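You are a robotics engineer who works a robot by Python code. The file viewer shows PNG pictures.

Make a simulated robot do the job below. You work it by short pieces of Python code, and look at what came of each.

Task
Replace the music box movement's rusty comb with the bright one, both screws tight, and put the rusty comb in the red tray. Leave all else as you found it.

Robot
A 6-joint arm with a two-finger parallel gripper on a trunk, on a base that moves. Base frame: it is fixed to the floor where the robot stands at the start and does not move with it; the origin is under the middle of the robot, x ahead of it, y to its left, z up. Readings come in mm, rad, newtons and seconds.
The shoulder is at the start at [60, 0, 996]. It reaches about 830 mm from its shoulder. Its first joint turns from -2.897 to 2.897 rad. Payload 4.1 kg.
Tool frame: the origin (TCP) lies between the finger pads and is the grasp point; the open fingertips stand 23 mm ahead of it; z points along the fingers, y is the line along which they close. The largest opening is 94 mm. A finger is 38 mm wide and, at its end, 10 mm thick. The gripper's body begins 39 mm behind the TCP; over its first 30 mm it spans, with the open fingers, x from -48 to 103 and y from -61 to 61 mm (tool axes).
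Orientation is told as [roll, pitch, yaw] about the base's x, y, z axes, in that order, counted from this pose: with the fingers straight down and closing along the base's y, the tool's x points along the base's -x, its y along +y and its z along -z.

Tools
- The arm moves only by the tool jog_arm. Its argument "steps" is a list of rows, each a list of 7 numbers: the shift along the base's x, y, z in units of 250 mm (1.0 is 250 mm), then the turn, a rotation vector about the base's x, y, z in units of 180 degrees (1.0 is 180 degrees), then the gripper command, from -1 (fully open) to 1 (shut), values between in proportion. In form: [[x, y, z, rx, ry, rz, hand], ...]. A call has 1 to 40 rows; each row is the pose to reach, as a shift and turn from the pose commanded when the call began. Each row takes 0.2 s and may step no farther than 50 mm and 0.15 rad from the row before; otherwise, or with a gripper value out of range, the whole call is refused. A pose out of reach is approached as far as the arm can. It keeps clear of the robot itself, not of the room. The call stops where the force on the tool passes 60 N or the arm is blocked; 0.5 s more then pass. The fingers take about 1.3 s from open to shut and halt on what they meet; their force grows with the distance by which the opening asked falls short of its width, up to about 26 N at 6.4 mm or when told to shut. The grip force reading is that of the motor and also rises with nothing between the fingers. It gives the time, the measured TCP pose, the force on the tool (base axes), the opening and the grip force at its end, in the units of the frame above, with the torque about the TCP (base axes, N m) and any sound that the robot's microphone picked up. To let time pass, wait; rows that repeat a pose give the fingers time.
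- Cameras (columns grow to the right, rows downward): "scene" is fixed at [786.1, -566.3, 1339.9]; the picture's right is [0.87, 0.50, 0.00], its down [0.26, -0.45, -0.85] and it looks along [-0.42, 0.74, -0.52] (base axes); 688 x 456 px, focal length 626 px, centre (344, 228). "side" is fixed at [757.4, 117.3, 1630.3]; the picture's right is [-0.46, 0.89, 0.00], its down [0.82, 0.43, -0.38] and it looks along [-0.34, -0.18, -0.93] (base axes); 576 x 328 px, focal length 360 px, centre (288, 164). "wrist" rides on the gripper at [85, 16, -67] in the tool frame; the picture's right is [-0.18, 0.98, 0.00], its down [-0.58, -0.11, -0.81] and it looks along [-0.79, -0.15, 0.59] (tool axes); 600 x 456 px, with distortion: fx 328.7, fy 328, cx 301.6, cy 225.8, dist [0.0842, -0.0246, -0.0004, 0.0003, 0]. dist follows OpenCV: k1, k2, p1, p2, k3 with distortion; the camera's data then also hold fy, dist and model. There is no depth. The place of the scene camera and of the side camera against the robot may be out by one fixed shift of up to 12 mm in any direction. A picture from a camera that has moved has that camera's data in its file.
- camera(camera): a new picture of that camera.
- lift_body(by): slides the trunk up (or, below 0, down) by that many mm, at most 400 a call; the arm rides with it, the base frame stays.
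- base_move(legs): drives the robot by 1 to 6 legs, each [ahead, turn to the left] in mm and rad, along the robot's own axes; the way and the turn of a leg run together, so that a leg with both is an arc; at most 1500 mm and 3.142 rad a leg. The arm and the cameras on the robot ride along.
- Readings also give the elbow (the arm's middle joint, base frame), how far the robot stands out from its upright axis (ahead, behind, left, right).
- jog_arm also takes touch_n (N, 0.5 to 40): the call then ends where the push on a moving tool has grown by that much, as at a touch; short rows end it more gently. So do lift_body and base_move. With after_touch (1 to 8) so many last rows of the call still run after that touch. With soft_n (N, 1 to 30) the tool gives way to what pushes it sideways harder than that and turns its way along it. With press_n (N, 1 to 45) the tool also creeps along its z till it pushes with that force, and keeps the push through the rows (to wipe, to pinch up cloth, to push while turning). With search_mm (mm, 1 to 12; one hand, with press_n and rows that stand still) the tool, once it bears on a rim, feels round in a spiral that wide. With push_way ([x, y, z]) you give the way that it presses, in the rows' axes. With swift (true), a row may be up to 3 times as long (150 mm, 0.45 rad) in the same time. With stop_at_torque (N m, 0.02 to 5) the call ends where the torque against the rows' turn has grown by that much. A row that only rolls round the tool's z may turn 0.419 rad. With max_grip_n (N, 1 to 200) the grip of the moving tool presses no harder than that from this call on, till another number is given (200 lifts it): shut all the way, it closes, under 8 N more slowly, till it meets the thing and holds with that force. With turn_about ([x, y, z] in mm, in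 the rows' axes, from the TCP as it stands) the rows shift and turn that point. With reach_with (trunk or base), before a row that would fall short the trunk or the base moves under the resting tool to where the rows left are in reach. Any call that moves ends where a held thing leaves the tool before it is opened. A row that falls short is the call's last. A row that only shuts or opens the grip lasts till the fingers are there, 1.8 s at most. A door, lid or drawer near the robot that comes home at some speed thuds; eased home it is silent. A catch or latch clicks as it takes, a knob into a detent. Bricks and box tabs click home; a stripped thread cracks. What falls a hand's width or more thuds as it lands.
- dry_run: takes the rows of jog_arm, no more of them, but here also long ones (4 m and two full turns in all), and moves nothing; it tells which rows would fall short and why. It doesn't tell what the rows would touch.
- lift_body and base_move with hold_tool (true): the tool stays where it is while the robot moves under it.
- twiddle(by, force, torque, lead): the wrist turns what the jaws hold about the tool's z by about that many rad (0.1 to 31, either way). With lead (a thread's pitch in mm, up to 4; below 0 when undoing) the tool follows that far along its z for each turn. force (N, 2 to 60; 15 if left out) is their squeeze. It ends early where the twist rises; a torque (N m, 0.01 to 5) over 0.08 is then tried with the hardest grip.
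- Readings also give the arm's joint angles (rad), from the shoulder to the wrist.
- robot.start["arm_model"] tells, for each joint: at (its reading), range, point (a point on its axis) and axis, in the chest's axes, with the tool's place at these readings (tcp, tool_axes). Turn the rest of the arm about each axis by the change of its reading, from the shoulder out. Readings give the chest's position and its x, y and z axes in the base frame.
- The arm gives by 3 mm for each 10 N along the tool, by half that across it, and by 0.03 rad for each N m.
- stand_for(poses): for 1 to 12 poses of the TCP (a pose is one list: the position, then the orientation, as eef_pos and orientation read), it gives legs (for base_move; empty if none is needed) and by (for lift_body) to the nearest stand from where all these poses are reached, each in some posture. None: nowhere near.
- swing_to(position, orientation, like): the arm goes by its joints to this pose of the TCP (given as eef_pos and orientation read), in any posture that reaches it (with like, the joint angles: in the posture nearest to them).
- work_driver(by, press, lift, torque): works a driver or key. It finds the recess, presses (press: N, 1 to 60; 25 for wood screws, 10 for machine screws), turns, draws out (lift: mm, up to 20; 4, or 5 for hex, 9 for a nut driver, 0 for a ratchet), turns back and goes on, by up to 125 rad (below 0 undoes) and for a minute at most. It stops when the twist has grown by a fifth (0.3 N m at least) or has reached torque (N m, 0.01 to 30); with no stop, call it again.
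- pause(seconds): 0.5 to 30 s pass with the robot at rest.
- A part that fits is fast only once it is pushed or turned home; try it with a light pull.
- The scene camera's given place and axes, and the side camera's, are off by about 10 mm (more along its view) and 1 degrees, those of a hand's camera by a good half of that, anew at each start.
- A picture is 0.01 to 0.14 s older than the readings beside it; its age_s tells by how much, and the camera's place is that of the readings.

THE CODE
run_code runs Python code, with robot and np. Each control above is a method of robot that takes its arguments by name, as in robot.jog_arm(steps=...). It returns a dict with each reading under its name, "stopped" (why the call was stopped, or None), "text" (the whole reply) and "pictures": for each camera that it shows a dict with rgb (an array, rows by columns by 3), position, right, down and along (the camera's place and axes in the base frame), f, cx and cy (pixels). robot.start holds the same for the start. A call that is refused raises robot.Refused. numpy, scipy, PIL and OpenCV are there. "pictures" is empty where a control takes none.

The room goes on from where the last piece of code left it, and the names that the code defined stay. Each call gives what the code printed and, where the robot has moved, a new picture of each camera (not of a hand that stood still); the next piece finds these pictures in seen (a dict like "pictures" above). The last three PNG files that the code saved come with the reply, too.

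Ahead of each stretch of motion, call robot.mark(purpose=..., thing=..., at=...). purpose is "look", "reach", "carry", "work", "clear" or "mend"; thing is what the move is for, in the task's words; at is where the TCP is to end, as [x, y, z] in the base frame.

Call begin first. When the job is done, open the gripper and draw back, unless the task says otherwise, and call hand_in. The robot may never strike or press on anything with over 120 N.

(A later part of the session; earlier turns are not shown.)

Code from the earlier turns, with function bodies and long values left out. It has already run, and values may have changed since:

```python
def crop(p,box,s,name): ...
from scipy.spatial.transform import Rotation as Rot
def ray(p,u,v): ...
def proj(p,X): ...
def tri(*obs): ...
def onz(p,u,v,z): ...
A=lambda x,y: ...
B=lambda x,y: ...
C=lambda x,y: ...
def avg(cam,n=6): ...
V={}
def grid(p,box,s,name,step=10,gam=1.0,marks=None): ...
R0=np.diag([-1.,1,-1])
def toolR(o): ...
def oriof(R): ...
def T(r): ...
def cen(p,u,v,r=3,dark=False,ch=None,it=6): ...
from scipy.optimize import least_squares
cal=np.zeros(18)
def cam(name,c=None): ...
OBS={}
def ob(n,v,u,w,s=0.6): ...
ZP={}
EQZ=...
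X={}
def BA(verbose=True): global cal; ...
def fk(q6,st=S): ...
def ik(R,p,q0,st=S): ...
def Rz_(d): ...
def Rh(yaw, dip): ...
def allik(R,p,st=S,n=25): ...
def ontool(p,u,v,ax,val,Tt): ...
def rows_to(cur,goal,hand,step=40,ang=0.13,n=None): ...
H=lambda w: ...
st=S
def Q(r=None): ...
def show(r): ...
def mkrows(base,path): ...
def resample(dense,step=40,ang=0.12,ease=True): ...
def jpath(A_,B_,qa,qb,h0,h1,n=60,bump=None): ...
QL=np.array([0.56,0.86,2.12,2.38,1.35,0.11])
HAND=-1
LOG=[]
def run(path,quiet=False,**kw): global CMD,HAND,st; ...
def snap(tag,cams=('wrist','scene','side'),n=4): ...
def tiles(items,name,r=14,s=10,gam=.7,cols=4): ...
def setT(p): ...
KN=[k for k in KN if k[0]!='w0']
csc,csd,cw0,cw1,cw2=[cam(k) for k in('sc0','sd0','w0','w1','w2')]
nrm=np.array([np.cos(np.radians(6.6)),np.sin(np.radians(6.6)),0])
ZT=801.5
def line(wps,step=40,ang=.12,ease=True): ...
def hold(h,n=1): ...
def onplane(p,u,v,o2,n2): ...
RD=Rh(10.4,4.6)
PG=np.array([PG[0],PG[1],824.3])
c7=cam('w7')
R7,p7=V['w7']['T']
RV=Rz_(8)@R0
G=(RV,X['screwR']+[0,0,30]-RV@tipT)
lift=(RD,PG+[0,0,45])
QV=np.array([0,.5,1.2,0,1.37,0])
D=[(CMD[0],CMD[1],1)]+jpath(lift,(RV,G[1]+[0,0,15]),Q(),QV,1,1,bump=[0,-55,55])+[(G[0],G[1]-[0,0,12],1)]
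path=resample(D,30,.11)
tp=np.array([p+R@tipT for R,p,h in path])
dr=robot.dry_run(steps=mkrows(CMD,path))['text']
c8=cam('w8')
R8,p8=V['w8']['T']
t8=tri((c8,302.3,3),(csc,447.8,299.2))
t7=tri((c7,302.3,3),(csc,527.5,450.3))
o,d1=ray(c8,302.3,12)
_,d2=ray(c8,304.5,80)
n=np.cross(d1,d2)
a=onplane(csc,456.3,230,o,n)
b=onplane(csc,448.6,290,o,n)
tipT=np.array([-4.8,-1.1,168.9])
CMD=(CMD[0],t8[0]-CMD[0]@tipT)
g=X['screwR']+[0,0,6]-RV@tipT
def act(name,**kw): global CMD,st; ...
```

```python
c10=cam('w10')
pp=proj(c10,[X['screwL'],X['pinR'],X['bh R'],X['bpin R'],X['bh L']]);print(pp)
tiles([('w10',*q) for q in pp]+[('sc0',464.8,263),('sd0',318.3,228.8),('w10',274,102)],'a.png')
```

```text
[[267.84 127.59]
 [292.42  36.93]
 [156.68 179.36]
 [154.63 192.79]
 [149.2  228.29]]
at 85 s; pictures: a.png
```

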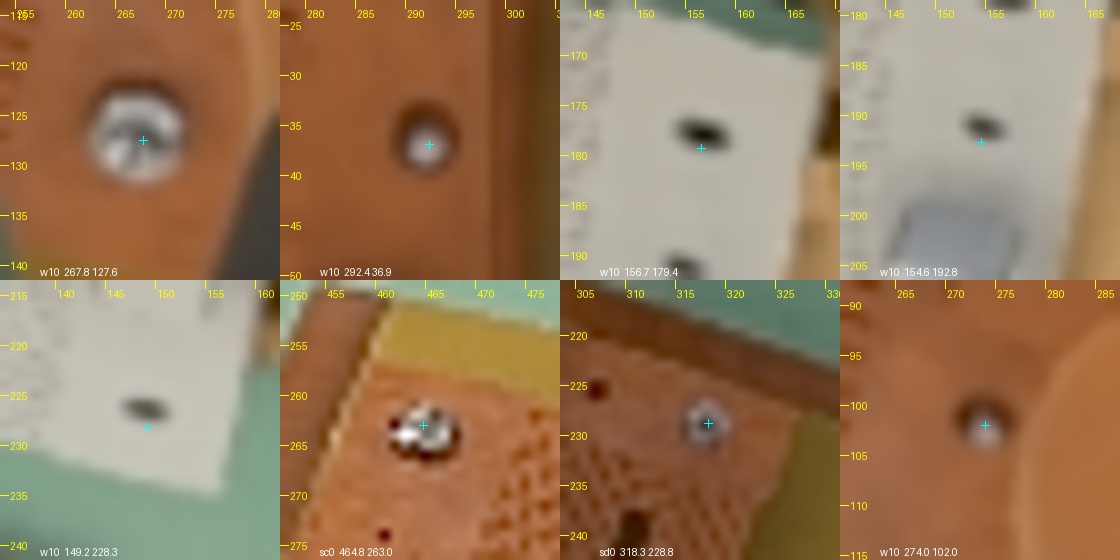

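```python
ob('screwL','w10',267.3,127.2,.4);ob('screwL','sc0',464.9,262.9,.4);ob('pinR','w10',292.1,37.2,.4)
ob('bh R','w10',156.8,178,.4);ob('bpin R','w10',154.9,191.3,.4);ob('bh L','w10',149,226.5,.4)
ob('pinL','w10',274,102.5);ob('pinL','sd0',307,225.4,1)
for n,L in(('slot1',[('w8',313,22.5),('sc0',464.3,315.2),('w1',309.7,82.4),('w2',79,19.7)]),('slot2',[('w8',351.5,14.3),('sc0',469.5,301),('w1',291.5,53),('w2',38.5,25.8)])):
    for v,u,w in L:ob(n,v,u,w)
BA()
csc=cam('sc0')
R10,p10=V['w10']['T'];CMD=(R10,(p10+T(st)[1])/2)
print('tip now',CMD[1]+CMD[0]@tipT, tri((cam('w10'),302.7,3),(csc,446.2,307.2)))
RV2=Rz_(np.degrees(2.204))@R0
g=X['screwL']+[0,0,7]-RV2@tipT
robot.mark(purpose='carry',thing='screwdriver to the left comb screw',at=list(g))
a=CMD[1];d=g-a
r=run(line([(CMD[0],a+[0,0,14],1),(RV2,a+.2*d+[0,0,26],1),(RV2,a+.8*d+[0,0,26],1),(RV2,g+[0,0,12],1),(RV2,g,1)],step=18))
snap('11',('wrist','scene'))
q=proj(csc,X['screwL']+[0,0,7])[0];print(q,V['w11']['T'][1]+V['w11']['T'][0]@tipT)
tiles([('sc11',*q),('w11',302.3,14)],'a.png',r=18,s=12)
```

```text
sc0 rms 0.38 []
sd0 rms 0.20 []
w0 rms 0.20 []
w1 rms 0.51 []
w10 rms 0.14 []
w2 rms 0.31 [('base nearR', [-1.2, -0.1])]
w8 rms 0.20 []
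cal [ -5.79   0.32 -13.25  -7.12   3.84   8.32   5.55  -1.85  -5.34  -1.15   6.    -2.46   4.22  -1.39  -9.28 -12.78   7.26  -1.94] 
sig [2.07 0.99 1.15 1.32 2.36 1.68 1.66 1.79 1.83 1.88 1.66 1.66 0.27 0.26 0.44 0.61 0.49 1.52]
screwR [599.39  -1.24 852.73] [0.42 0.4  0.41]
screwL [585.5  101.1  852.71] [0.35 0.56 0.49]
pinR [596.21  23.61 850.4 ] [0.25 0.33 0.41]
hole1 [562.77 285.46 813.61] [1.   1.65 1.28]
hole2 [592.52 288.51 813.62] [0.96 1.64 1.28]
bh R [669.74 244.04 824.8 ] [0.43 1.38 1.15]
bpin R [669.08 268.89 824.89] [0.46 1.66 1.39]
bh L [667.57 348.15 824.77] [0.55 1.72 1.15]
base nearR [579.67 -86.69 816.06] [0.55 0.48 0.52]
base farR [720.43 -66.64 816.19] [0.71 0.61 0.56]
base nearL [543.81 178.4  816.06] [0.87 1.23 0.59]
base farL [684.05 198.72 816.12] [0.79 1.25 0.59]
shaft0 [ 668.35 -127.62  811.56] [2.08 3.59 4.74]
tip [ 766.48 -109.29  805.19] [1.39 0.92 1.64]
tray [778.53  29.35 826.88] [1.87 3.91 4.26]
hh [ 580.62 -141.45  831.42] [0.89 0.54 0.82]
plate [591.39 -72.11 824.3 ] [0.56 0.42 0.53]
basebot [580.6  -86.44 804.58] [0.62 0.49 0.74]
pinL [589.09  76.51 851.38] [0.87 2.08 3.51]
slot1 [620.27   3.88 849.53] [0.39 0.35 0.41]
slot2 [616.22  31.61 849.59] [0.39 0.37 0.41]
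tip now [599.34  -0.8  858.31] (array([598.82,   0.26, 854.73]), array([0.36, 0.36]))
{'stopped': None, 'time_s': 87.1, 'eef_pos': [588.7, 97.2, 1027.5], 'orientation': [-0.001, 0.0, 2.202], 'ft_force': [-0.4, 0.0, -1.1], 'moment': [-0.07, 0.03, 0.01], 'grip_width': 33.0, 'finger_force': 26.5, 'joint angles': [-0.176, 0.613, 0.0, 1.159, 0.002, 1.377, -2.025]}
  >> joints allow a turn about the tool's z of: [4.887, -0.873]
pose from picture [ 588.63   98.69 1027.32] vs [588.7, 97.2, 1027.5] [0.87 1.08 0.35]
[465.62 258.51] [586.64 103.46 858.43]
at 87 s; pictures: scene, wrist, side, a.png
```

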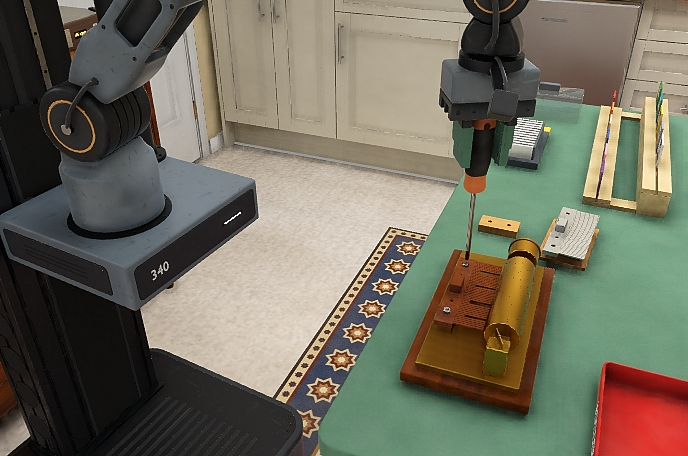

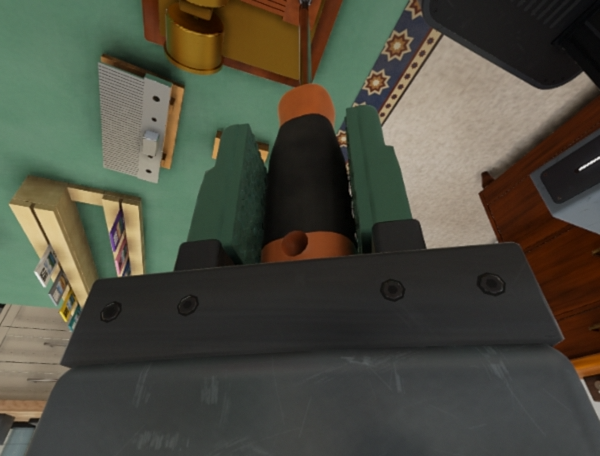

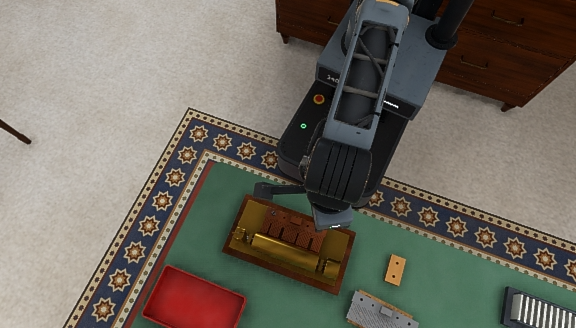

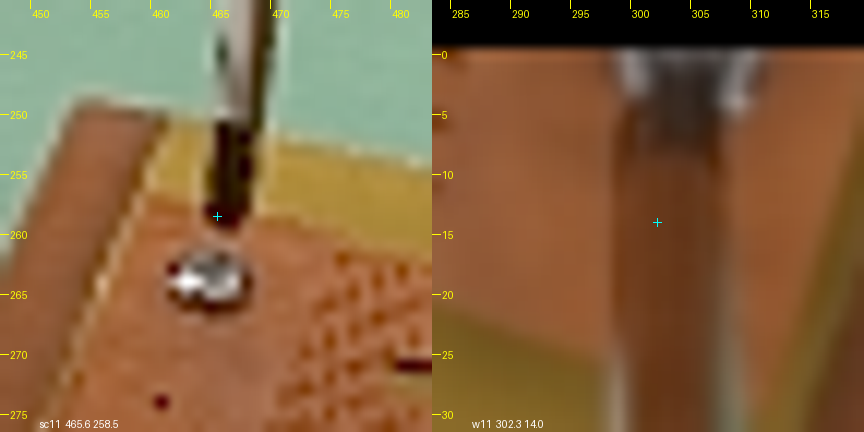

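```python
t=tri((cam('w11'),303.2,2.3),(csc,466.2,259.7));print(t,X['screwL'])
e=X['screwL']-t[0];e[2]=0
robot.mark(purpose='work',thing='left comb screw: undo with the screwdriver',at=list(CMD[1]+e))
if np.linalg.norm(e)>1.7: r=run([(CMD[0],CMD[1]+e,1)])
r=act('work_driver',by=-7.5,press=10,lift=4)
snap('12')
tiles([('sc11',464.9,262.9),('sc12',464.9,262.9),('w12',302.3,14)],'a.png',r=18,s=10)
```

```text
(array([586.11, 103.38, 856.53]), array([0.32, 0.32])) [585.5  101.1  852.71]
{'stopped': None, 'time_s': 87.8, 'eef_pos': [587.2, 93.8, 1028.2], 'orientation': [-0.001, 0.0, 2.202], 'ft_force': [-1.2, 0.4, -1.5], 'moment': [-0.03, -0.05, -0.01], 'grip_width': 33.0, 'finger_force': 25.6, 'joint angles': [-0.171, 0.607, 0.0, 1.168, 0.002, 1.375, -2.03]}
  >> joints allow a turn about the tool's z of: [4.887, -0.873]
{'stopped': 'the bit has found no recess', 'time_s': 150.4, 'eef_pos': [579.7, 97.3, 1020.5], 'orientation': [0.001, 0.024, -0.452], 'ft_force': [0.2, 0.3, -0.4], 'moment': [0.01, 0.03, 0.0], 'grip_width': 33.0, 'finger_force': 26.1, 'joint angles': [-0.173, 0.593, 0.0, 1.211, 0.017, 1.363, 0.625]}
  >> mean force: [-0.08, -0.11, 1.83] | turned: 0.0 | stopped: the bit has found no recess
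pose from picture [ 579.73   97.47 1020.82] vs [579.7, 97.3, 1020.5] [ 0.82  0.11 -2.29]
at 150 s; pictures: scene, wrist, side, a.png
```

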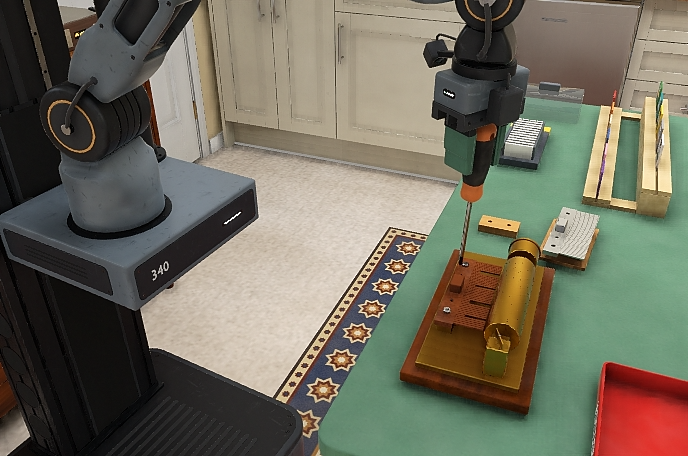

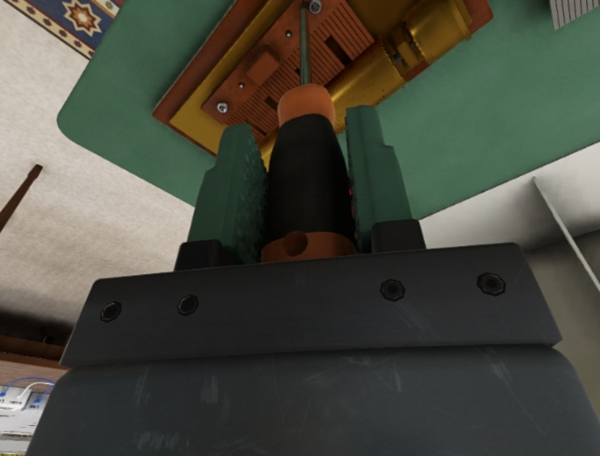

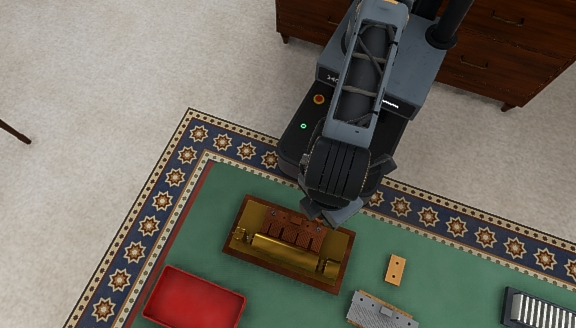

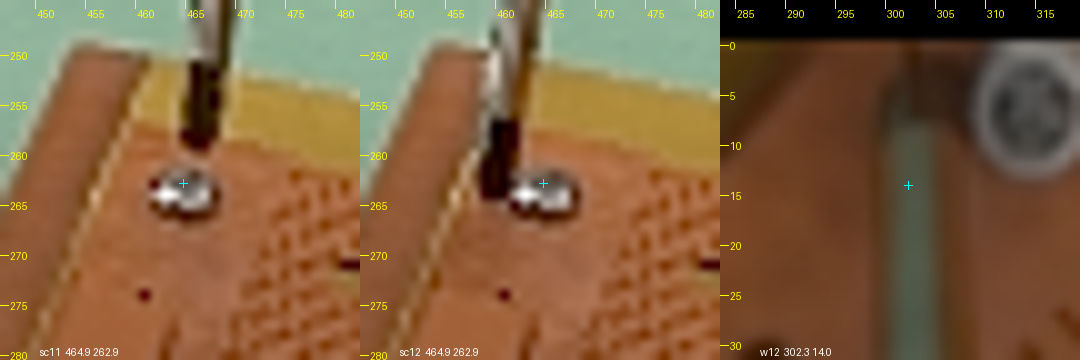

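```python
c12=cam('w12');R12,p12=V['w12']['T']
print(proj(c12,[X['screwL'],X['pinL'],X['pinR'],X['screwR']+[0,0,1.2]]))
print('screwL',tri((c12,314.5,6.6),(csc,464.9,262.9)),onz(c12,314.5,6.6,852.7))
t=tri((c12,302.8,1.5),(csc,460.2,264.5));print('tip',t,R12.T@(t[0]-p12))
t=tri((c12,302.8,7.3),(csc,461,256.3));print('band',t,R12.T@(t[0]-p12))
t=tri((cam('w8'),302.3,9.8),(csc,448.6,290.3));print('band8',t,R8.T@(t[0]-p8))
tiles([('w12',*q) for q in proj(c12,[X['screwL'],X['pinL'],X['pinR'],X['screwR']+[0,0,1.2]])]+[(k,305,88) for k in('w8','w10','w11','w12')]+[(k,294,240) for k in('w8','w10','w11','w12')]+[(k,302.3,10) for k in('w8','w10','w11','w12')],'a.png',gam=.55)
```

```text
[[313.69   7.14]
 [287.53  35.58]
 [240.86  85.49]
 [221.7  107.49]]
screwL (array([585.38, 101.53, 852.42]), array([0.29, 0.29])) [585.57 101.69 852.7 ]
tip (array([579.87,  96.97, 850.68]), array([0.51, 0.51])) [ -4.51  -0.67 170.09]
band (array([579.11,  97.84, 862.93]), array([0.83, 0.83])) [ -3.15  -0.2  157.86]
band8 (array([599.48,  -2.99, 882.1 ]), array([0.83, 0.83])) [ -4.06  -0.96 156.36]
at 150 s; pictures: a.png
```

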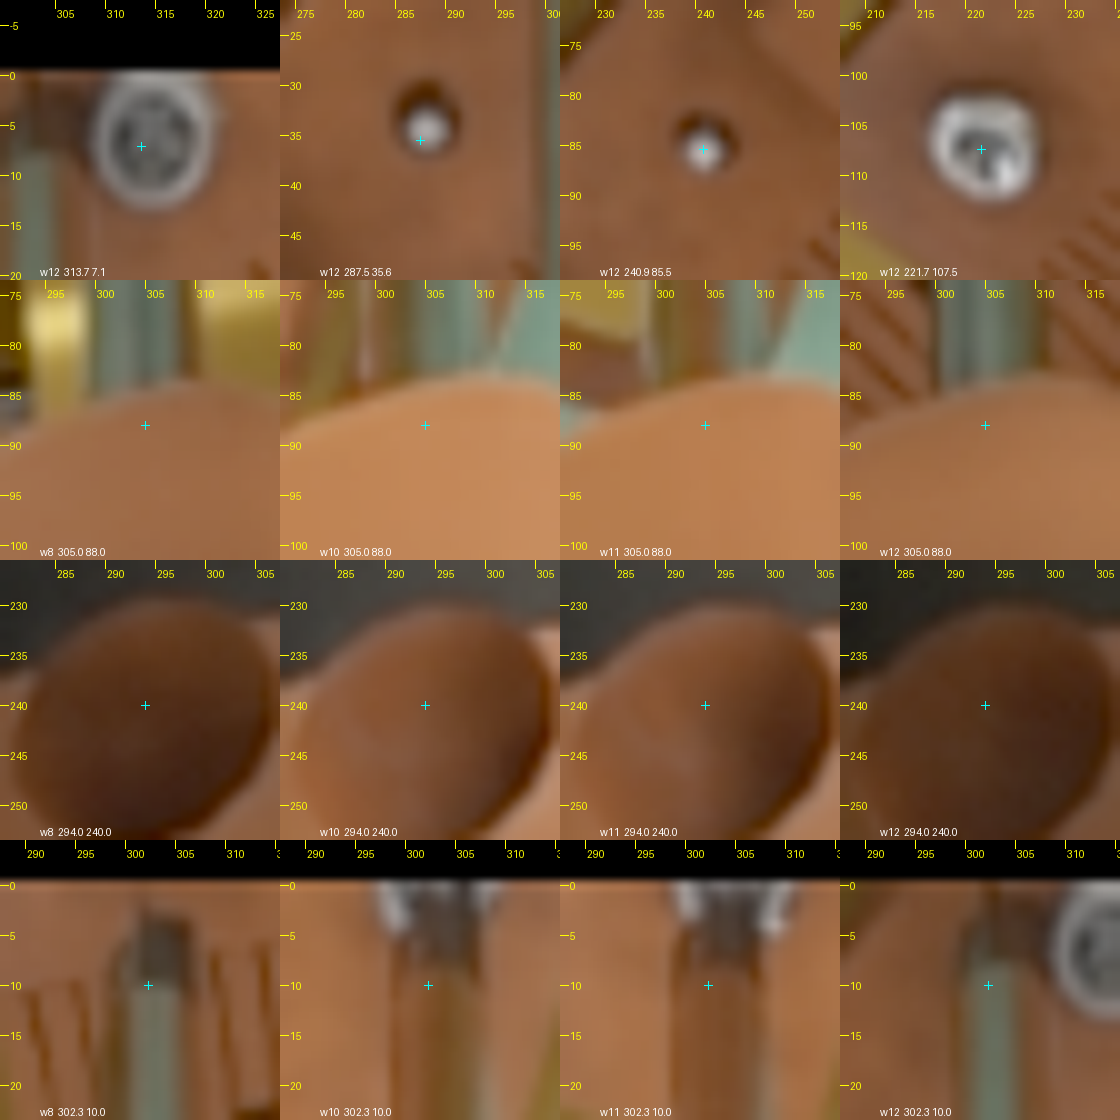

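```python
ob('screwL','w12',314.5,6.4,.4);ob('pinL','w12',288.1,34.3,.4);ob('pinR','w12',241.2,86.6,.4)
tipT=np.array([-3.8,-.6,170.])
tipnow=onz(c12,302.8,1.0,850.2);sL=onz(c12,314.5,6.4,852.7);print(tipnow,sL,p12+R12@tipT)
CMD=(R12,tipnow-R12@tipT)
RV3=Rz_(np.degrees(-.452))@R0
g=sL+[0,0,6]-RV3@tipT
robot.mark(purpose='mend',thing='screwdriver tip back over the left comb screw',at=list(g))
r=run(line([(CMD[0],CMD[1]+[0,0,7],1),(RV3,g,1)],step=6))
snap('13',('wrist','scene'))
c13=cam('w13');q=proj(csc,sL+[0,0,6])[0];print(q,V['w13']['T'][1]+V['w13']['T'][0]@tipT,proj(c13,[sL,sL+[0,0,6]]))
tiles([('sc13',*q),('w13',302.8,14),('w13',*proj(c13,onz(c12,288.1,34.3,850.5))[0])],'a.png',r=18,s=12,gam=.6)
```

```text
[579.3   96.85 850.2 ] [585.47 101.75 852.7 ] [579.27  97.34 850.78]
{'stopped': None, 'time_s': 151.7, 'eef_pos': [581.6, 101.8, 1028.3], 'orientation': [0.002, 0.001, -0.455], 'ft_force': [0.4, -0.2, -0.6], 'moment': [-0.02, 0.03, 0.01], 'grip_width': 33.0, 'finger_force': 26.0, 'joint angles': [-0.187, 0.592, 0.0, 1.189, 0.003, 1.37, 0.642]}
  >> joints allow a turn about the tool's z of: [2.269, -3.665]
pose from picture [ 581.35  104.8  1028.77] vs [581.6, 101.8, 1028.3] [-0.04  0.18  2.49]
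[465.7 258.9] [584.47 102.98 858.77] [[302.72  -0.59]
 [302.77   3.52]]
at 152 s; pictures: scene, wrist, side, a.png
```

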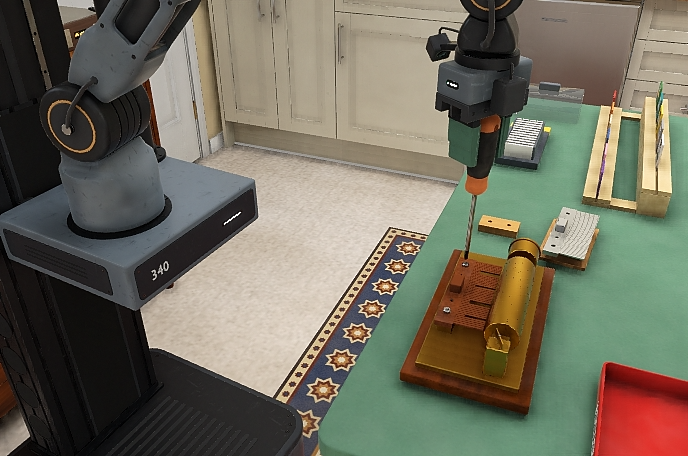

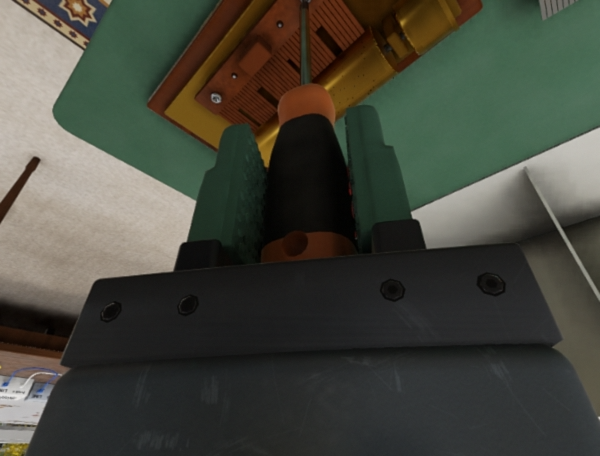

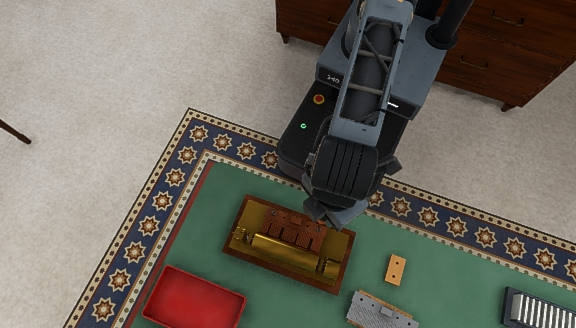

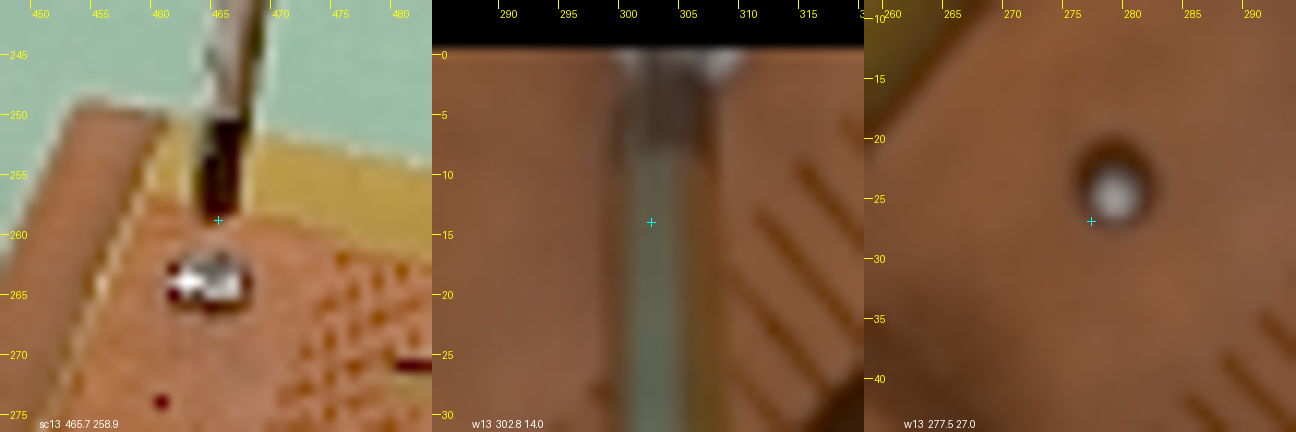

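```python
g=CMD[1]+RV3@np.array([-.2,1.0,0])
robot.mark(purpose='work',thing='left comb screw: undo with the screwdriver',at=list(g))
r=run([(RV3,g,1)])
r=act('work_driver',by=-7.5,press=10,lift=4)
snap('14')
tiles([('sc13',464.9,262.9),('sc14',464.9,262.9),('w14',302.3,14)],'a.png',r=18,s=10)
```

```text
{'stopped': None, 'time_s': 152.3, 'eef_pos': [582.1, 103.6, 1027.8], 'orientation': [0.0, 0.003, -0.452], 'ft_force': [-0.2, 0.5, -0.9], 'moment': [0.02, 0.0, -0.01], 'grip_width': 33.0, 'finger_force': 25.9, 'joint angles': [-0.19, 0.597, 0.0, 1.182, 0.003, 1.374, 0.644]}
  >> joints allow a turn about the tool's z of: [2.269, -3.665]
{'stopped': None, 'time_s': 196.9, 'eef_pos': [584.1, 100.8, 1022.5], 'orientation': [0.0, 0.019, 1.751], 'ft_force': [-0.2, 0.1, -1.4], 'moment': [0.04, -0.04, 0.02], 'grip_width': 32.9, 'finger_force': 26.6, 'joint angles': [-0.19, 0.604, 0.0, 1.189, -0.017, 1.358, -1.557]}
  >> turned: -7.47
pose from picture [ 584.53  101.05 1022.48] vs [584.1, 100.8, 1022.5] [0.89 0.75 2.5 ]
at 197 s; pictures: scene, wrist, side, a.png
```

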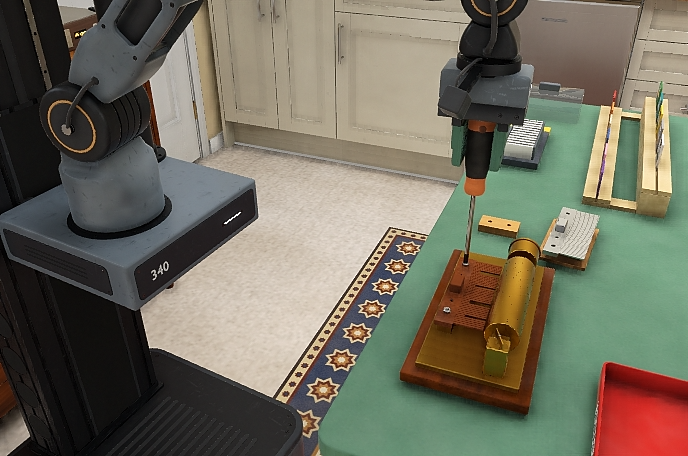

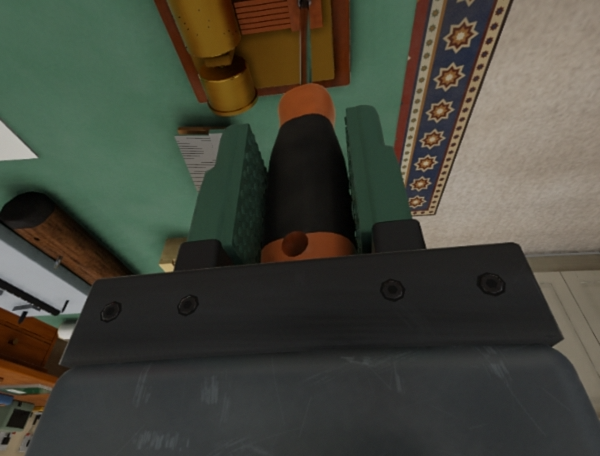

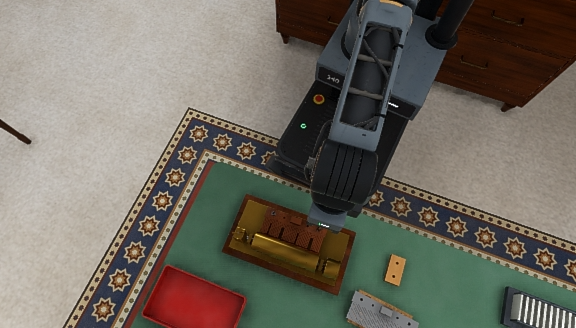

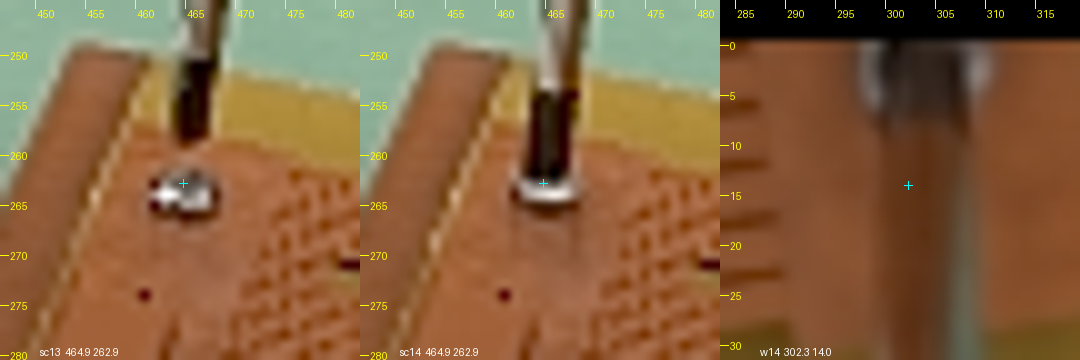

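```python
def fuse(tag):
    global CMD
    R,p=V['w'+tag]['T'];R2,p2=T(st);CMD=(Rot.from_matrix([R,R2]).mean().as_matrix(),(p+p2)/2)
fuse('14')
up=(CMD[0],CMD[1]+[0,0,40])
D=[(CMD[0],CMD[1],1)]+jpath(up,(RD,PG+[0,0,45]),Q(),QL,1,1,bump=[0,-65,65])+[(RD,PG+[0,0,5],1)]
path=resample(D,30,.11)
tp=np.array([p+R@tipT for R,p,h in path]);print(tp[::2])
dr=robot.dry_run(steps=mkrows(CMD,path))['text'];print(dr,len(path))
if 'every row' in dr and tp[2:-5,2].min()>878:
    robot.mark(purpose='carry',thing='screwdriver back to the table',at=list(PG))
    r=run(path);snap('15')
    tiles([('sc0',464.9,262.9),('sc15',464.9,262.9),('sc0',446.2,309.6),('sc15',446.2,309.6)],'a.png',r=10,s=14)
```

```text
[[ 584.74  101.67  867.13]
 [ 573.37  108.78  886.08]
 [ 556.09  121.86  880.53]
 [ 543.    135.15  881.12]
 [ 534.71  148.    886.55]
 [ 531.52  159.73  895.61]
 [ 533.53  169.64  907.13]
 [ 540.55  177.07  919.98]
 [ 552.21  181.4   933.13]
 [ 567.97  182.07  945.59]
 [ 587.1   178.63  956.49]
 [ 608.74  170.71  965.04]
 [ 631.92  158.09  970.56]
 [ 655.56  140.63  972.46]
 [ 678.55  118.39  970.33]
 [ 699.72   91.57  963.87]
 [ 717.92   60.5   952.91]
 [ 732.05   25.68  937.43]
 [ 741.05  -12.28  917.57]
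 [ 743.9   -52.59  893.6 ]
 [ 739.85  -94.37  865.96]
 [ 735.44 -114.19  820.69]]
Traceback (most recent call last):
  File "code28", line 10, in <module>
    dr=robot.dry_run(steps=mkrows(CMD,path))['text'];print(dr,len(path))
       ~~~~~~~~~~~~~^^^^^^^^^^^^^^^^^^^^^^^^
Refused: the rows must be a list of 1 to 40 entries
at 197 s; pictures: none, as the robot has not moved
```

```python
path=resample(D,36,.132)
dr=robot.dry_run(steps=mkrows(CMD,path))['text'];print(dr,len(path))
if 'every row' in dr:
    robot.mark(purpose='carry',thing='screwdriver back to the table',at=list(PG))
    r=run(path);snap('15')
    tiles([('sc0',464.9,262.9),('sc15',464.9,262.9),('sc0',446.2,309.6),('sc15',446.2,309.6)],'a.png',r=10,s=14)
```

```text
would fall short: row 27, 28, 29, 30, 31, 32, 33, 34, 35, 36, 37 (row 27: the arm can't take that pose from this posture; short by 4.0 mm and 1.728 rad; another posture of the arm reaches the last pose; with reach_with the robot looks for a place from which the rows are in reach) 37
at 197 s; pictures: scene, wrist, side
```

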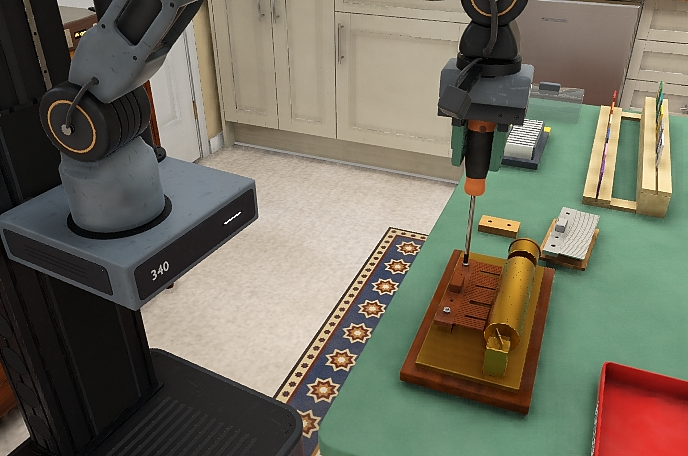

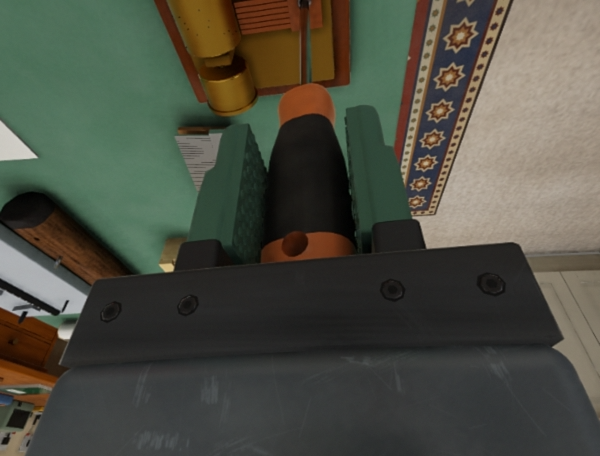

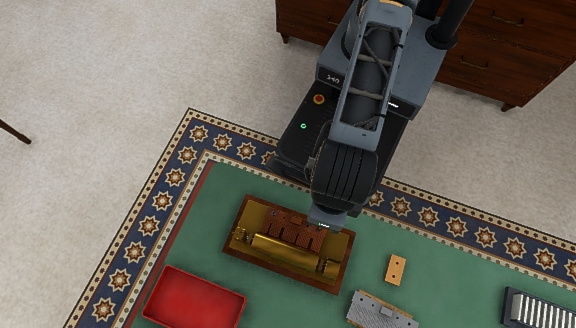

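```python
print(np.array(mkrows(CMD,path))[24:29])
def mkrows(base,path):
    Ra,pa=base;out=[];prev=np.zeros(3)
    for R,p,h in path:
        rv=Rot.from_matrix(R@Ra.T).as_rotvec();n=np.linalg.norm(rv)
        if n>1e-6:
            alt=rv*(n-2*np.pi)/n
            if np.linalg.norm(alt-prev)<np.linalg.norm(rv-prev):rv=alt
        prev=rv;out.append(list((np.array(p)-pa)/250)+list(rv/np.pi)+[float(h)])
    return out
rw=np.array(mkrows(CMD,path));print(np.linalg.norm(np.diff(rw[:,3:6],axis=0),axis=1).max()*np.pi)
dr=robot.dry_run(steps=mkrows(CMD,path))['text'];print(dr,len(path))
if 'every row' in dr:
    robot.mark(purpose='carry',thing='screwdriver back to the table',at=list(PG))
    try: r=run(path)
    except robot.Refused as e:
        print(e);r=run(path[:19])
        if not r['stopped']: r=run(path[19:])
    snap('15')
    tiles([('sc0',464.9,262.9),('sc15',464.9,262.9),('sc0',446.2,309.6),('sc15',446.2,309.6)],'a.png',r=10,s=14)
```

```text
[[ 0.05 -0.54 -0.13  0.39  0.49 -0.71  1.  ]
 [ 0.05 -0.58 -0.16  0.41  0.52 -0.74  1.  ]
 [ 0.06 -0.62 -0.2  -0.4  -0.52  0.71  1.  ]
 [ 0.06 -0.66 -0.24 -0.38 -0.51  0.67  1.  ]
 [ 0.06 -0.7  -0.28 -0.37 -0.5   0.64  1.  ]]
0.17179974922309782
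every row is in reach 37
{'stopped': None, 'time_s': 205.3, 'eef_pos': [569.6, -145.5, 828.4], 'orientation': [0.033, 1.496, -2.929], 'ft_force': [-0.4, 0.3, -0.8], 'moment': [0.01, 0.09, -0.01], 'grip_width': 32.9, 'finger_force': 25.8, 'joint angles': [0.476, 0.922, 0.0, 1.981, 2.461, 1.299, 0.15]}
  >> joints allow a turn about the tool's z of: [2.793, -3.142]
pose from picture [ 570.4  -144.86  828.07] vs [569.6, -145.5, 828.4] [-0.56  1.74 -1.2 ]
at 205 s; pictures: scene, wrist, side, a.png
```

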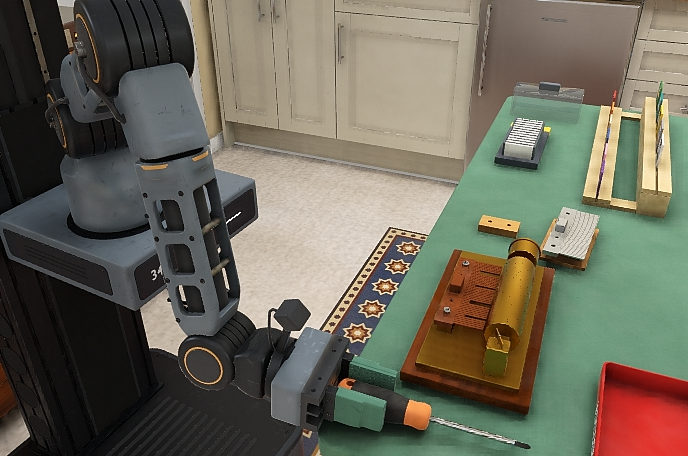

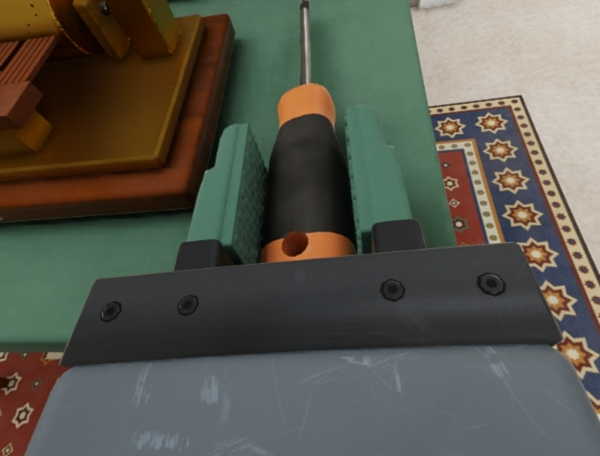

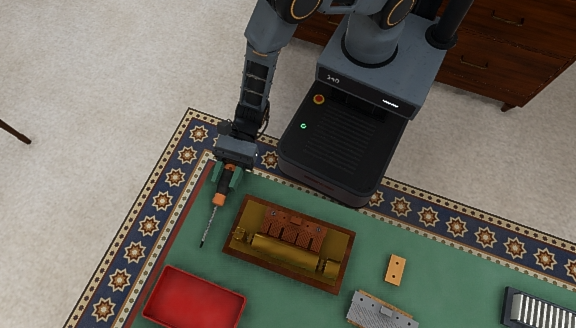

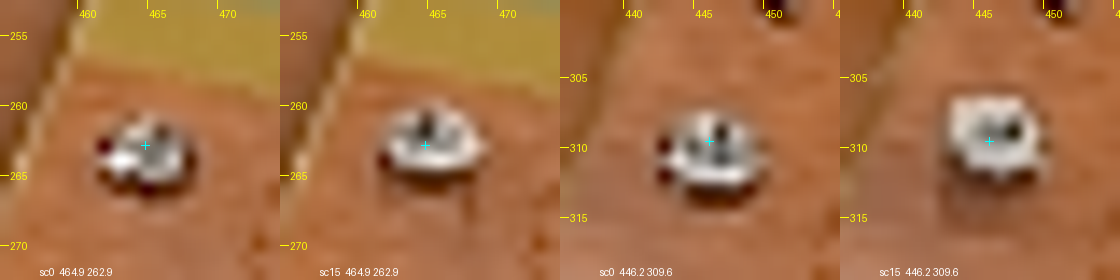

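```python
fuse('15')
r=run(line([(RD,[CMD[1][0]-.5,CMD[1][1]-.3,824.4],1)],step=1.3,ease=False),touch_n=2.5)
PG2=CMD[1].copy()
def boxpts(a,b,n=3): return np.array([[x,y,z] for x in np.linspace(a[0],b[0],n) for y in np.linspace(a[1],b[1],n+2) for z in np.linspace(a[2],b[2],n)])
GP=np.r_[boxpts((-19,-40,-39),(19,40,23)),boxpts((-30,-61,-95),(30,61,-39)),boxpts((-48,-16,-82),(-28,16,-45)),boxpts((65,-5,-100),(110,35,-50)),boxpts((-40,-45,-220),(40,45,-95))]
def height(P):
    h=np.where(P[:,:2]@nrm[:2]>503,ZT,0.)
    L=(P-X['screwR'])@Rz_(7.8)
    h=np.where((L[:,0]>-33)&(L[:,0]<115)&(L[:,1]>-85)&(L[:,1]<190),826,h)
    h=np.where((L[:,0]>-13)&(L[:,0]<55)&(L[:,1]>-15)&(L[:,1]<118),856,h)
    h=np.where((L[:,0]>-9)&(L[:,0]<9)&(L[:,1]>37)&(L[:,1]<66),863,h)
    h=np.where((L[:,0]>46)&(L[:,0]<100)&(L[:,1]>-70)&(L[:,1]<175),880,h)
    h=np.where((P[:,0]>530)&(P[:,0]<670)&(P[:,1]>-168)&(P[:,1]<-115),834,h)
    return h
def clear(path): return np.array([(lambda P:(P[:,2]-height(P)).min())(GP@R.T+p) for R,p,h in path]).round()
robot.mark(purpose='clear',thing='screwdriver',at=list(PG2+[0,0,45]))
r=run(hold(H(46)))
RS=Rz_(8)@R0
g=X['screwR']+[0,0,23+22]
D=[(CMD[0],CMD[1],HAND)]+jpath((RD,PG2+[-5,-1,48]),(RS,g+[0,0,15]),Q(),np.array([0,.8,1.3,0,1.1,0]),HAND,H(22),bump=[-15,-45,50])+[(RS,g,H(22))]
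path=resample(D,34,.125);print(clear(path))
dr=robot.dry_run(steps=mkrows(CMD,path))['text'];print(dr,len(path))
if 'every row' in dr and clear(path)[2:].min()>9:
    robot.mark(purpose='reach',thing='right comb screw',at=list(g-[0,0,24]))
    r=run(path);snap('16')
    grid(V['w16'],(200,40,460,220),5,'a.png',10,.7,proj(cam('w16'),[X['screwR']+[0,0,1.3],X['pinR']]))
```

```text
{'stopped': "stopped in row 3: the force on the tool changed by as much as was asked; the commanded pose now lies on the row's line, as far along as the tool got", 'time_s': 206.7, 'eef_pos': [569.1, -145.5, 824.0], 'orientation': [0.029, 1.496, -2.933], 'ft_force': [-0.7, -0.2, -0.7], 'moment': [-0.02, 0.08, 0.04], 'grip_width': 32.9, 'finger_force': 25.7, 'joint angles': [0.478, 0.932, 0.0, 1.977, 2.461, 1.306, 0.145]}
  >> joints allow a turn about the tool's z of: [2.793, -3.142] | stopped in row 3: the force on the tool changed by as much as was asked; the commanded pose now lies on the row's line, as far along as the tool got
{'stopped': None, 'time_s': 207.5, 'eef_pos': [569.2, -145.6, 824.0], 'orientation': [0.017, 1.493, -2.944], 'ft_force': [0.1, 0.0, 0.6], 'moment': [0.06, 0.08, -0.01], 'grip_width': 45.8, 'finger_force': 0.1, 'joint angles': [0.478, 0.934, 0.0, 1.977, 2.461, 1.304, 0.145]}
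  >> mean force: [-0.75, 0.44, 1.13] | joints allow a turn about the tool's z of: [2.793, -3.142]
[-14.  18.  22.  16.  24.  33.  41.  51.  63.  70.  81.  84.  86.  75.  74.  72.  77.  74.  72.  70.  68.  67.  43.  32.  27.  27.  27.  22.  12.]
every row is in reach 29
{'stopped': None, 'time_s': 213.8, 'eef_pos': [597.8, -1.0, 898.2], 'orientation': [-0.002, -0.005, 0.138], 'ft_force': [-0.3, -1.4, 0.0], 'moment': [0.04, -0.02, 0.02], 'grip_width': 22.9, 'finger_force': 0.0, 'joint angles': [0.005, 0.731, 0.0, 1.356, -0.002, 1.056, -0.138]}
  >> joints allow a turn about the tool's z of: [3.142, -2.793]
pose from picture [599.79  -0.2  898.68] vs [597.8, -1.0, 898.2] [ 0.85 -2.6  -0.85]
at 214 s; pictures: scene, wrist, side, a.png
```

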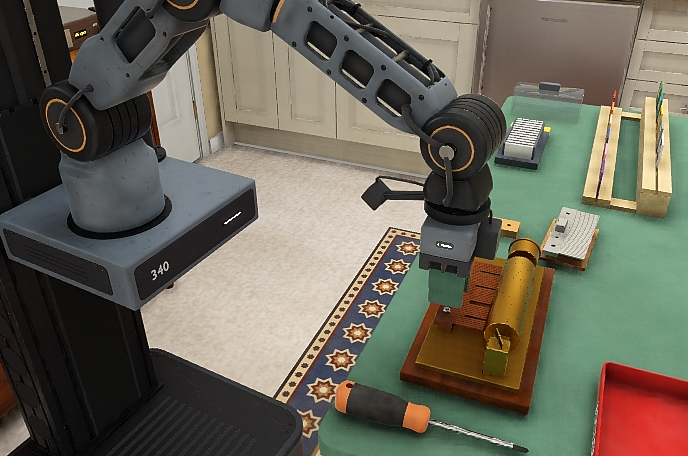

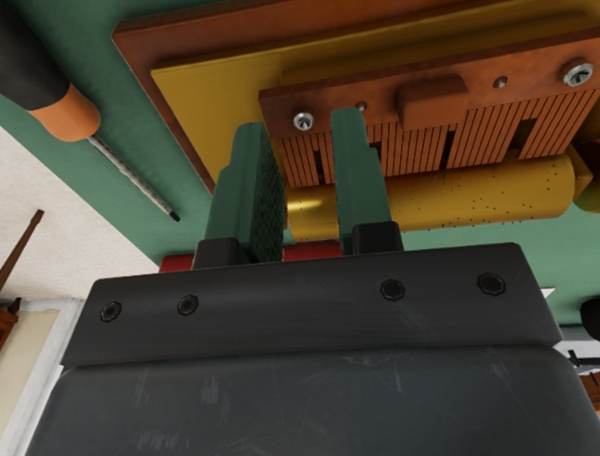

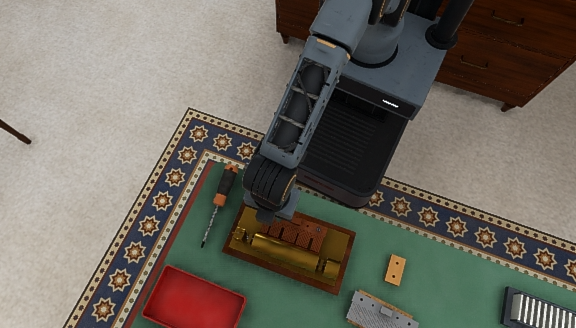

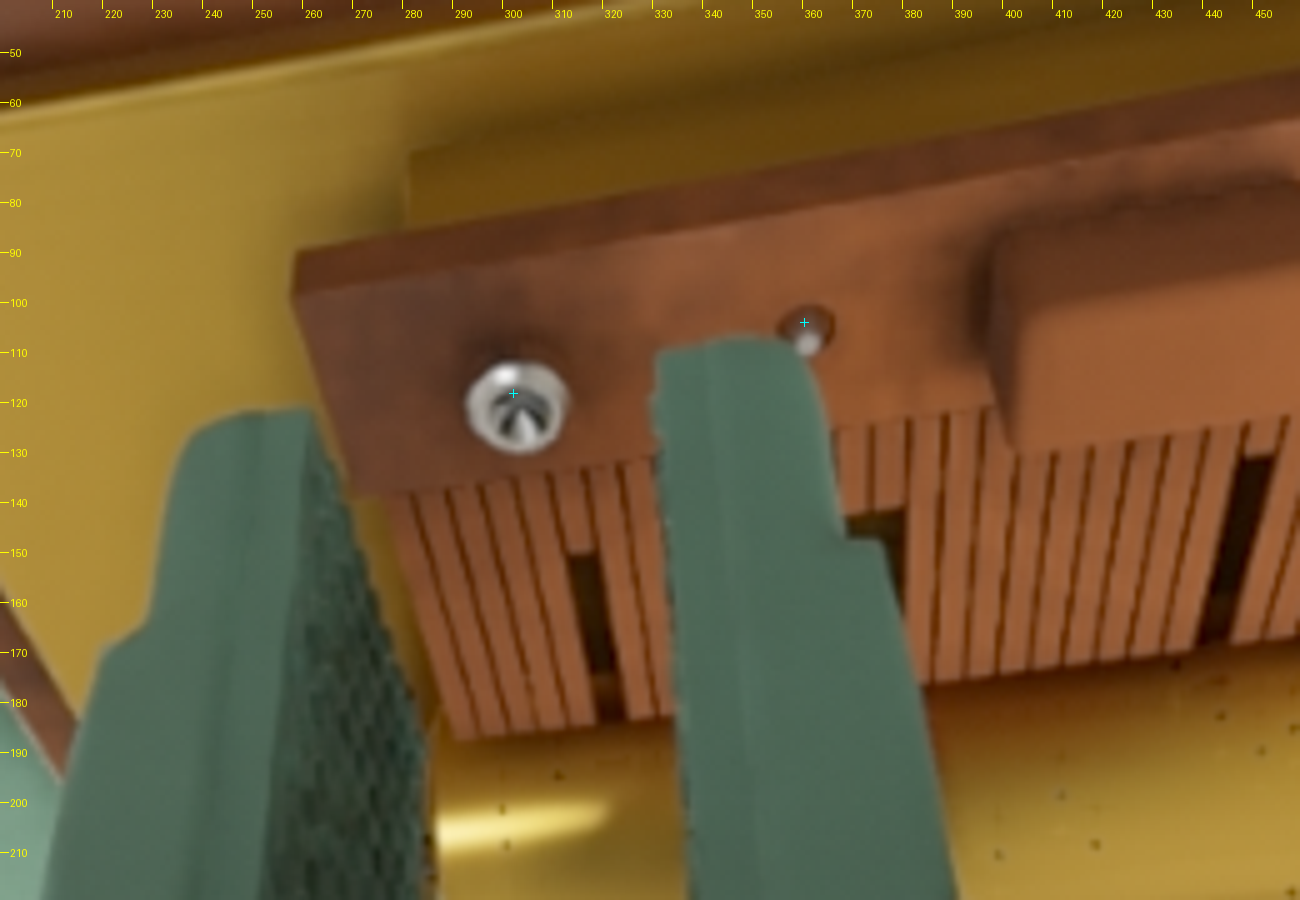

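```python
for k in V:
    if k[0]=='w':
        R,p=setT(V[k]);R2,p2=V[k]['Tr'];V[k]['T']=(Rot.from_matrix([R,R2]).mean().as_matrix(),(p+p2)/2);V[k]['T0']=V[k]['T']
def snap(tag,cams=('wrist','scene','side'),n=4):
    for c in cams:
        k={'wrist':'w','scene':'sc','side':'sd'}[c]+tag
        V[k]=avg(c,n);V[k]['Tr']=T(st);V[k]['gw']=st['grip_width'];V[k]['cmd']=CMD
        if c=='wrist':
            R,p=setT(V[k]);R2,p2=T(st);V[k]['T']=V[k]['T0']=(Rot.from_matrix([R,R2]).mean().as_matrix(),(p+p2)/2)
            print(k,'pose',V[k]['T'][1],'cmd',CMD[1],'rot err mrad',Rot.from_matrix(V[k]['T'][0]@CMD[0].T).as_rotvec()*1000)
def fuse(tag):
    global CMD
    CMD=V['w'+tag]['T']
def BA(verbose=True,only=None):
    global cal,csc,csd
    names=[n for n in OBS if len(OBS[n])>1]
    views=sorted({v for n in names for v in OBS[n]}|{k[0] for k in KN});wv=[v for v in views if v[0]=='w'];m=18+6*len(wv)
    x0=np.r_[cal,np.zeros(6*len(wv)),np.concatenate([tri(*[(cam(v),u,w) for v,(u,w,s) in OBS[n].items()])[0] for n in names])]
    idx={v:[i for i,n in enumerate(names) if v in OBS[n]] for v in views}
    uv={v:np.array([OBS[names[i]][v] for i in idx[v]]+[k[2:] for k in KN if k[0]==v]) for v in views}
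    kn={v:np.array([k[1] for k in KN if k[0]==v]).reshape(-1,3) for v in views}
    def f(x,rep=False):
        c=x[:18];Q=x[m:].reshape(-1,3);dv=x[18:m].reshape(-1,6)
        r=[c/np.array([12,12,12,15,15,15]*2+[6,6,6,10,10,10]),(dv/[.7,.7,.4,1.2,1.2,1.2]).ravel()]
        for v,d in zip(wv,dv):
            R,p=V[v]['T0'];V[v]['T']=(Rot.from_rotvec(d[3:]*1e-3).as_matrix()@R,p+d[:3])
        for v in views:
            e=proj(cam(v,c),np.r_[Q[idx[v]],kn[v]])-uv[v][:,:2];r.append((e/uv[v][:,2:]).ravel())
            if rep:
                nn=[names[i] for i in idx[v]]+['K']*len(kn[v])
                print(v,'rms %.2f'%np.sqrt((e**2).mean()),dv[wv.index(v)] if v in wv else '',[(n,np.round(a,1).tolist()) for n,a,s in zip(nn,e,uv[v][:,2]) if np.abs(a).max()>1.8*s])
        r.append([(Q[names.index(n)][2]-z)/s for n,(z,s) in ZP.items() if n in names])
        r.append([(Q[names.index(a)][2]-Q[names.index(b)][2])/.2 for a,b in EQZ if a in names and b in names])
        for a,b in EQXY:
            if a in names and b in names:r.append((Q[names.index(a)][:2]-Q[names.index(b)][:2])/.15)
        return np.concatenate(r)
    s=least_squares(f,x0,loss='soft_l1',f_scale=2,x_scale='jac',max_nfev=25)
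    cal=s.x[:18];cov=np.linalg.inv(s.jac.T@s.jac);sg=np.sqrt(np.diag(cov))
    for i,n in enumerate(names):X[n]=s.x[m+3*i:m+3+3*i]
    f(s.x,verbose);csc,csd=cam('sc0'),cam('sd0')
    print('hand-eye',cal[12:],sg[12:18])
    for i,n in enumerate(names):
        if (only is None and n not in ZP) or (only and n in only):print(n,X[n],sg[m+3*i:m+3+3*i])
EQXY=[('screwR','sR2'),('screwL','sL2')]
EQZ+=[('slot1','slot2'),('slot1','cornR'),('pinR','pinL')]
ob('sR2','w16',303.7,122.6);ob('sR2','sc15',446.4,308.7,.4);ob('sR2','w12',222.3,108.1)
ob('sL2','w16',581,76);ob('sL2','sc15',465.2,262.1,.4)
ob('pinR','w16',361,108.2);ob('pinL','w16',501,85);ob('slot1','w16',316,150.1)
ob('cornR','w16',257.3,99.3);ob('cornR','sc0',433.5,319.6);ob('cornR','w2',93.5,48.5);ob('cornR','w1',297,114)
ob('plate','w16',151,69.5);ob('base nearR','w16',112,36)
tiles([(v,*OBS[n][v][:2],n) for n,v in[('sR2','w16'),('sR2','w12'),('sL2','w16'),('pinL','w16'),('cornR','w16'),('cornR','sc0'),('cornR','w2'),('cornR','w1'),('plate','w16'),('base nearR','w16'),('pinR','w2'),('pinR','w1')]],'a.png',gam=.6)
```

```text
at 214 s; pictures: a.png
```

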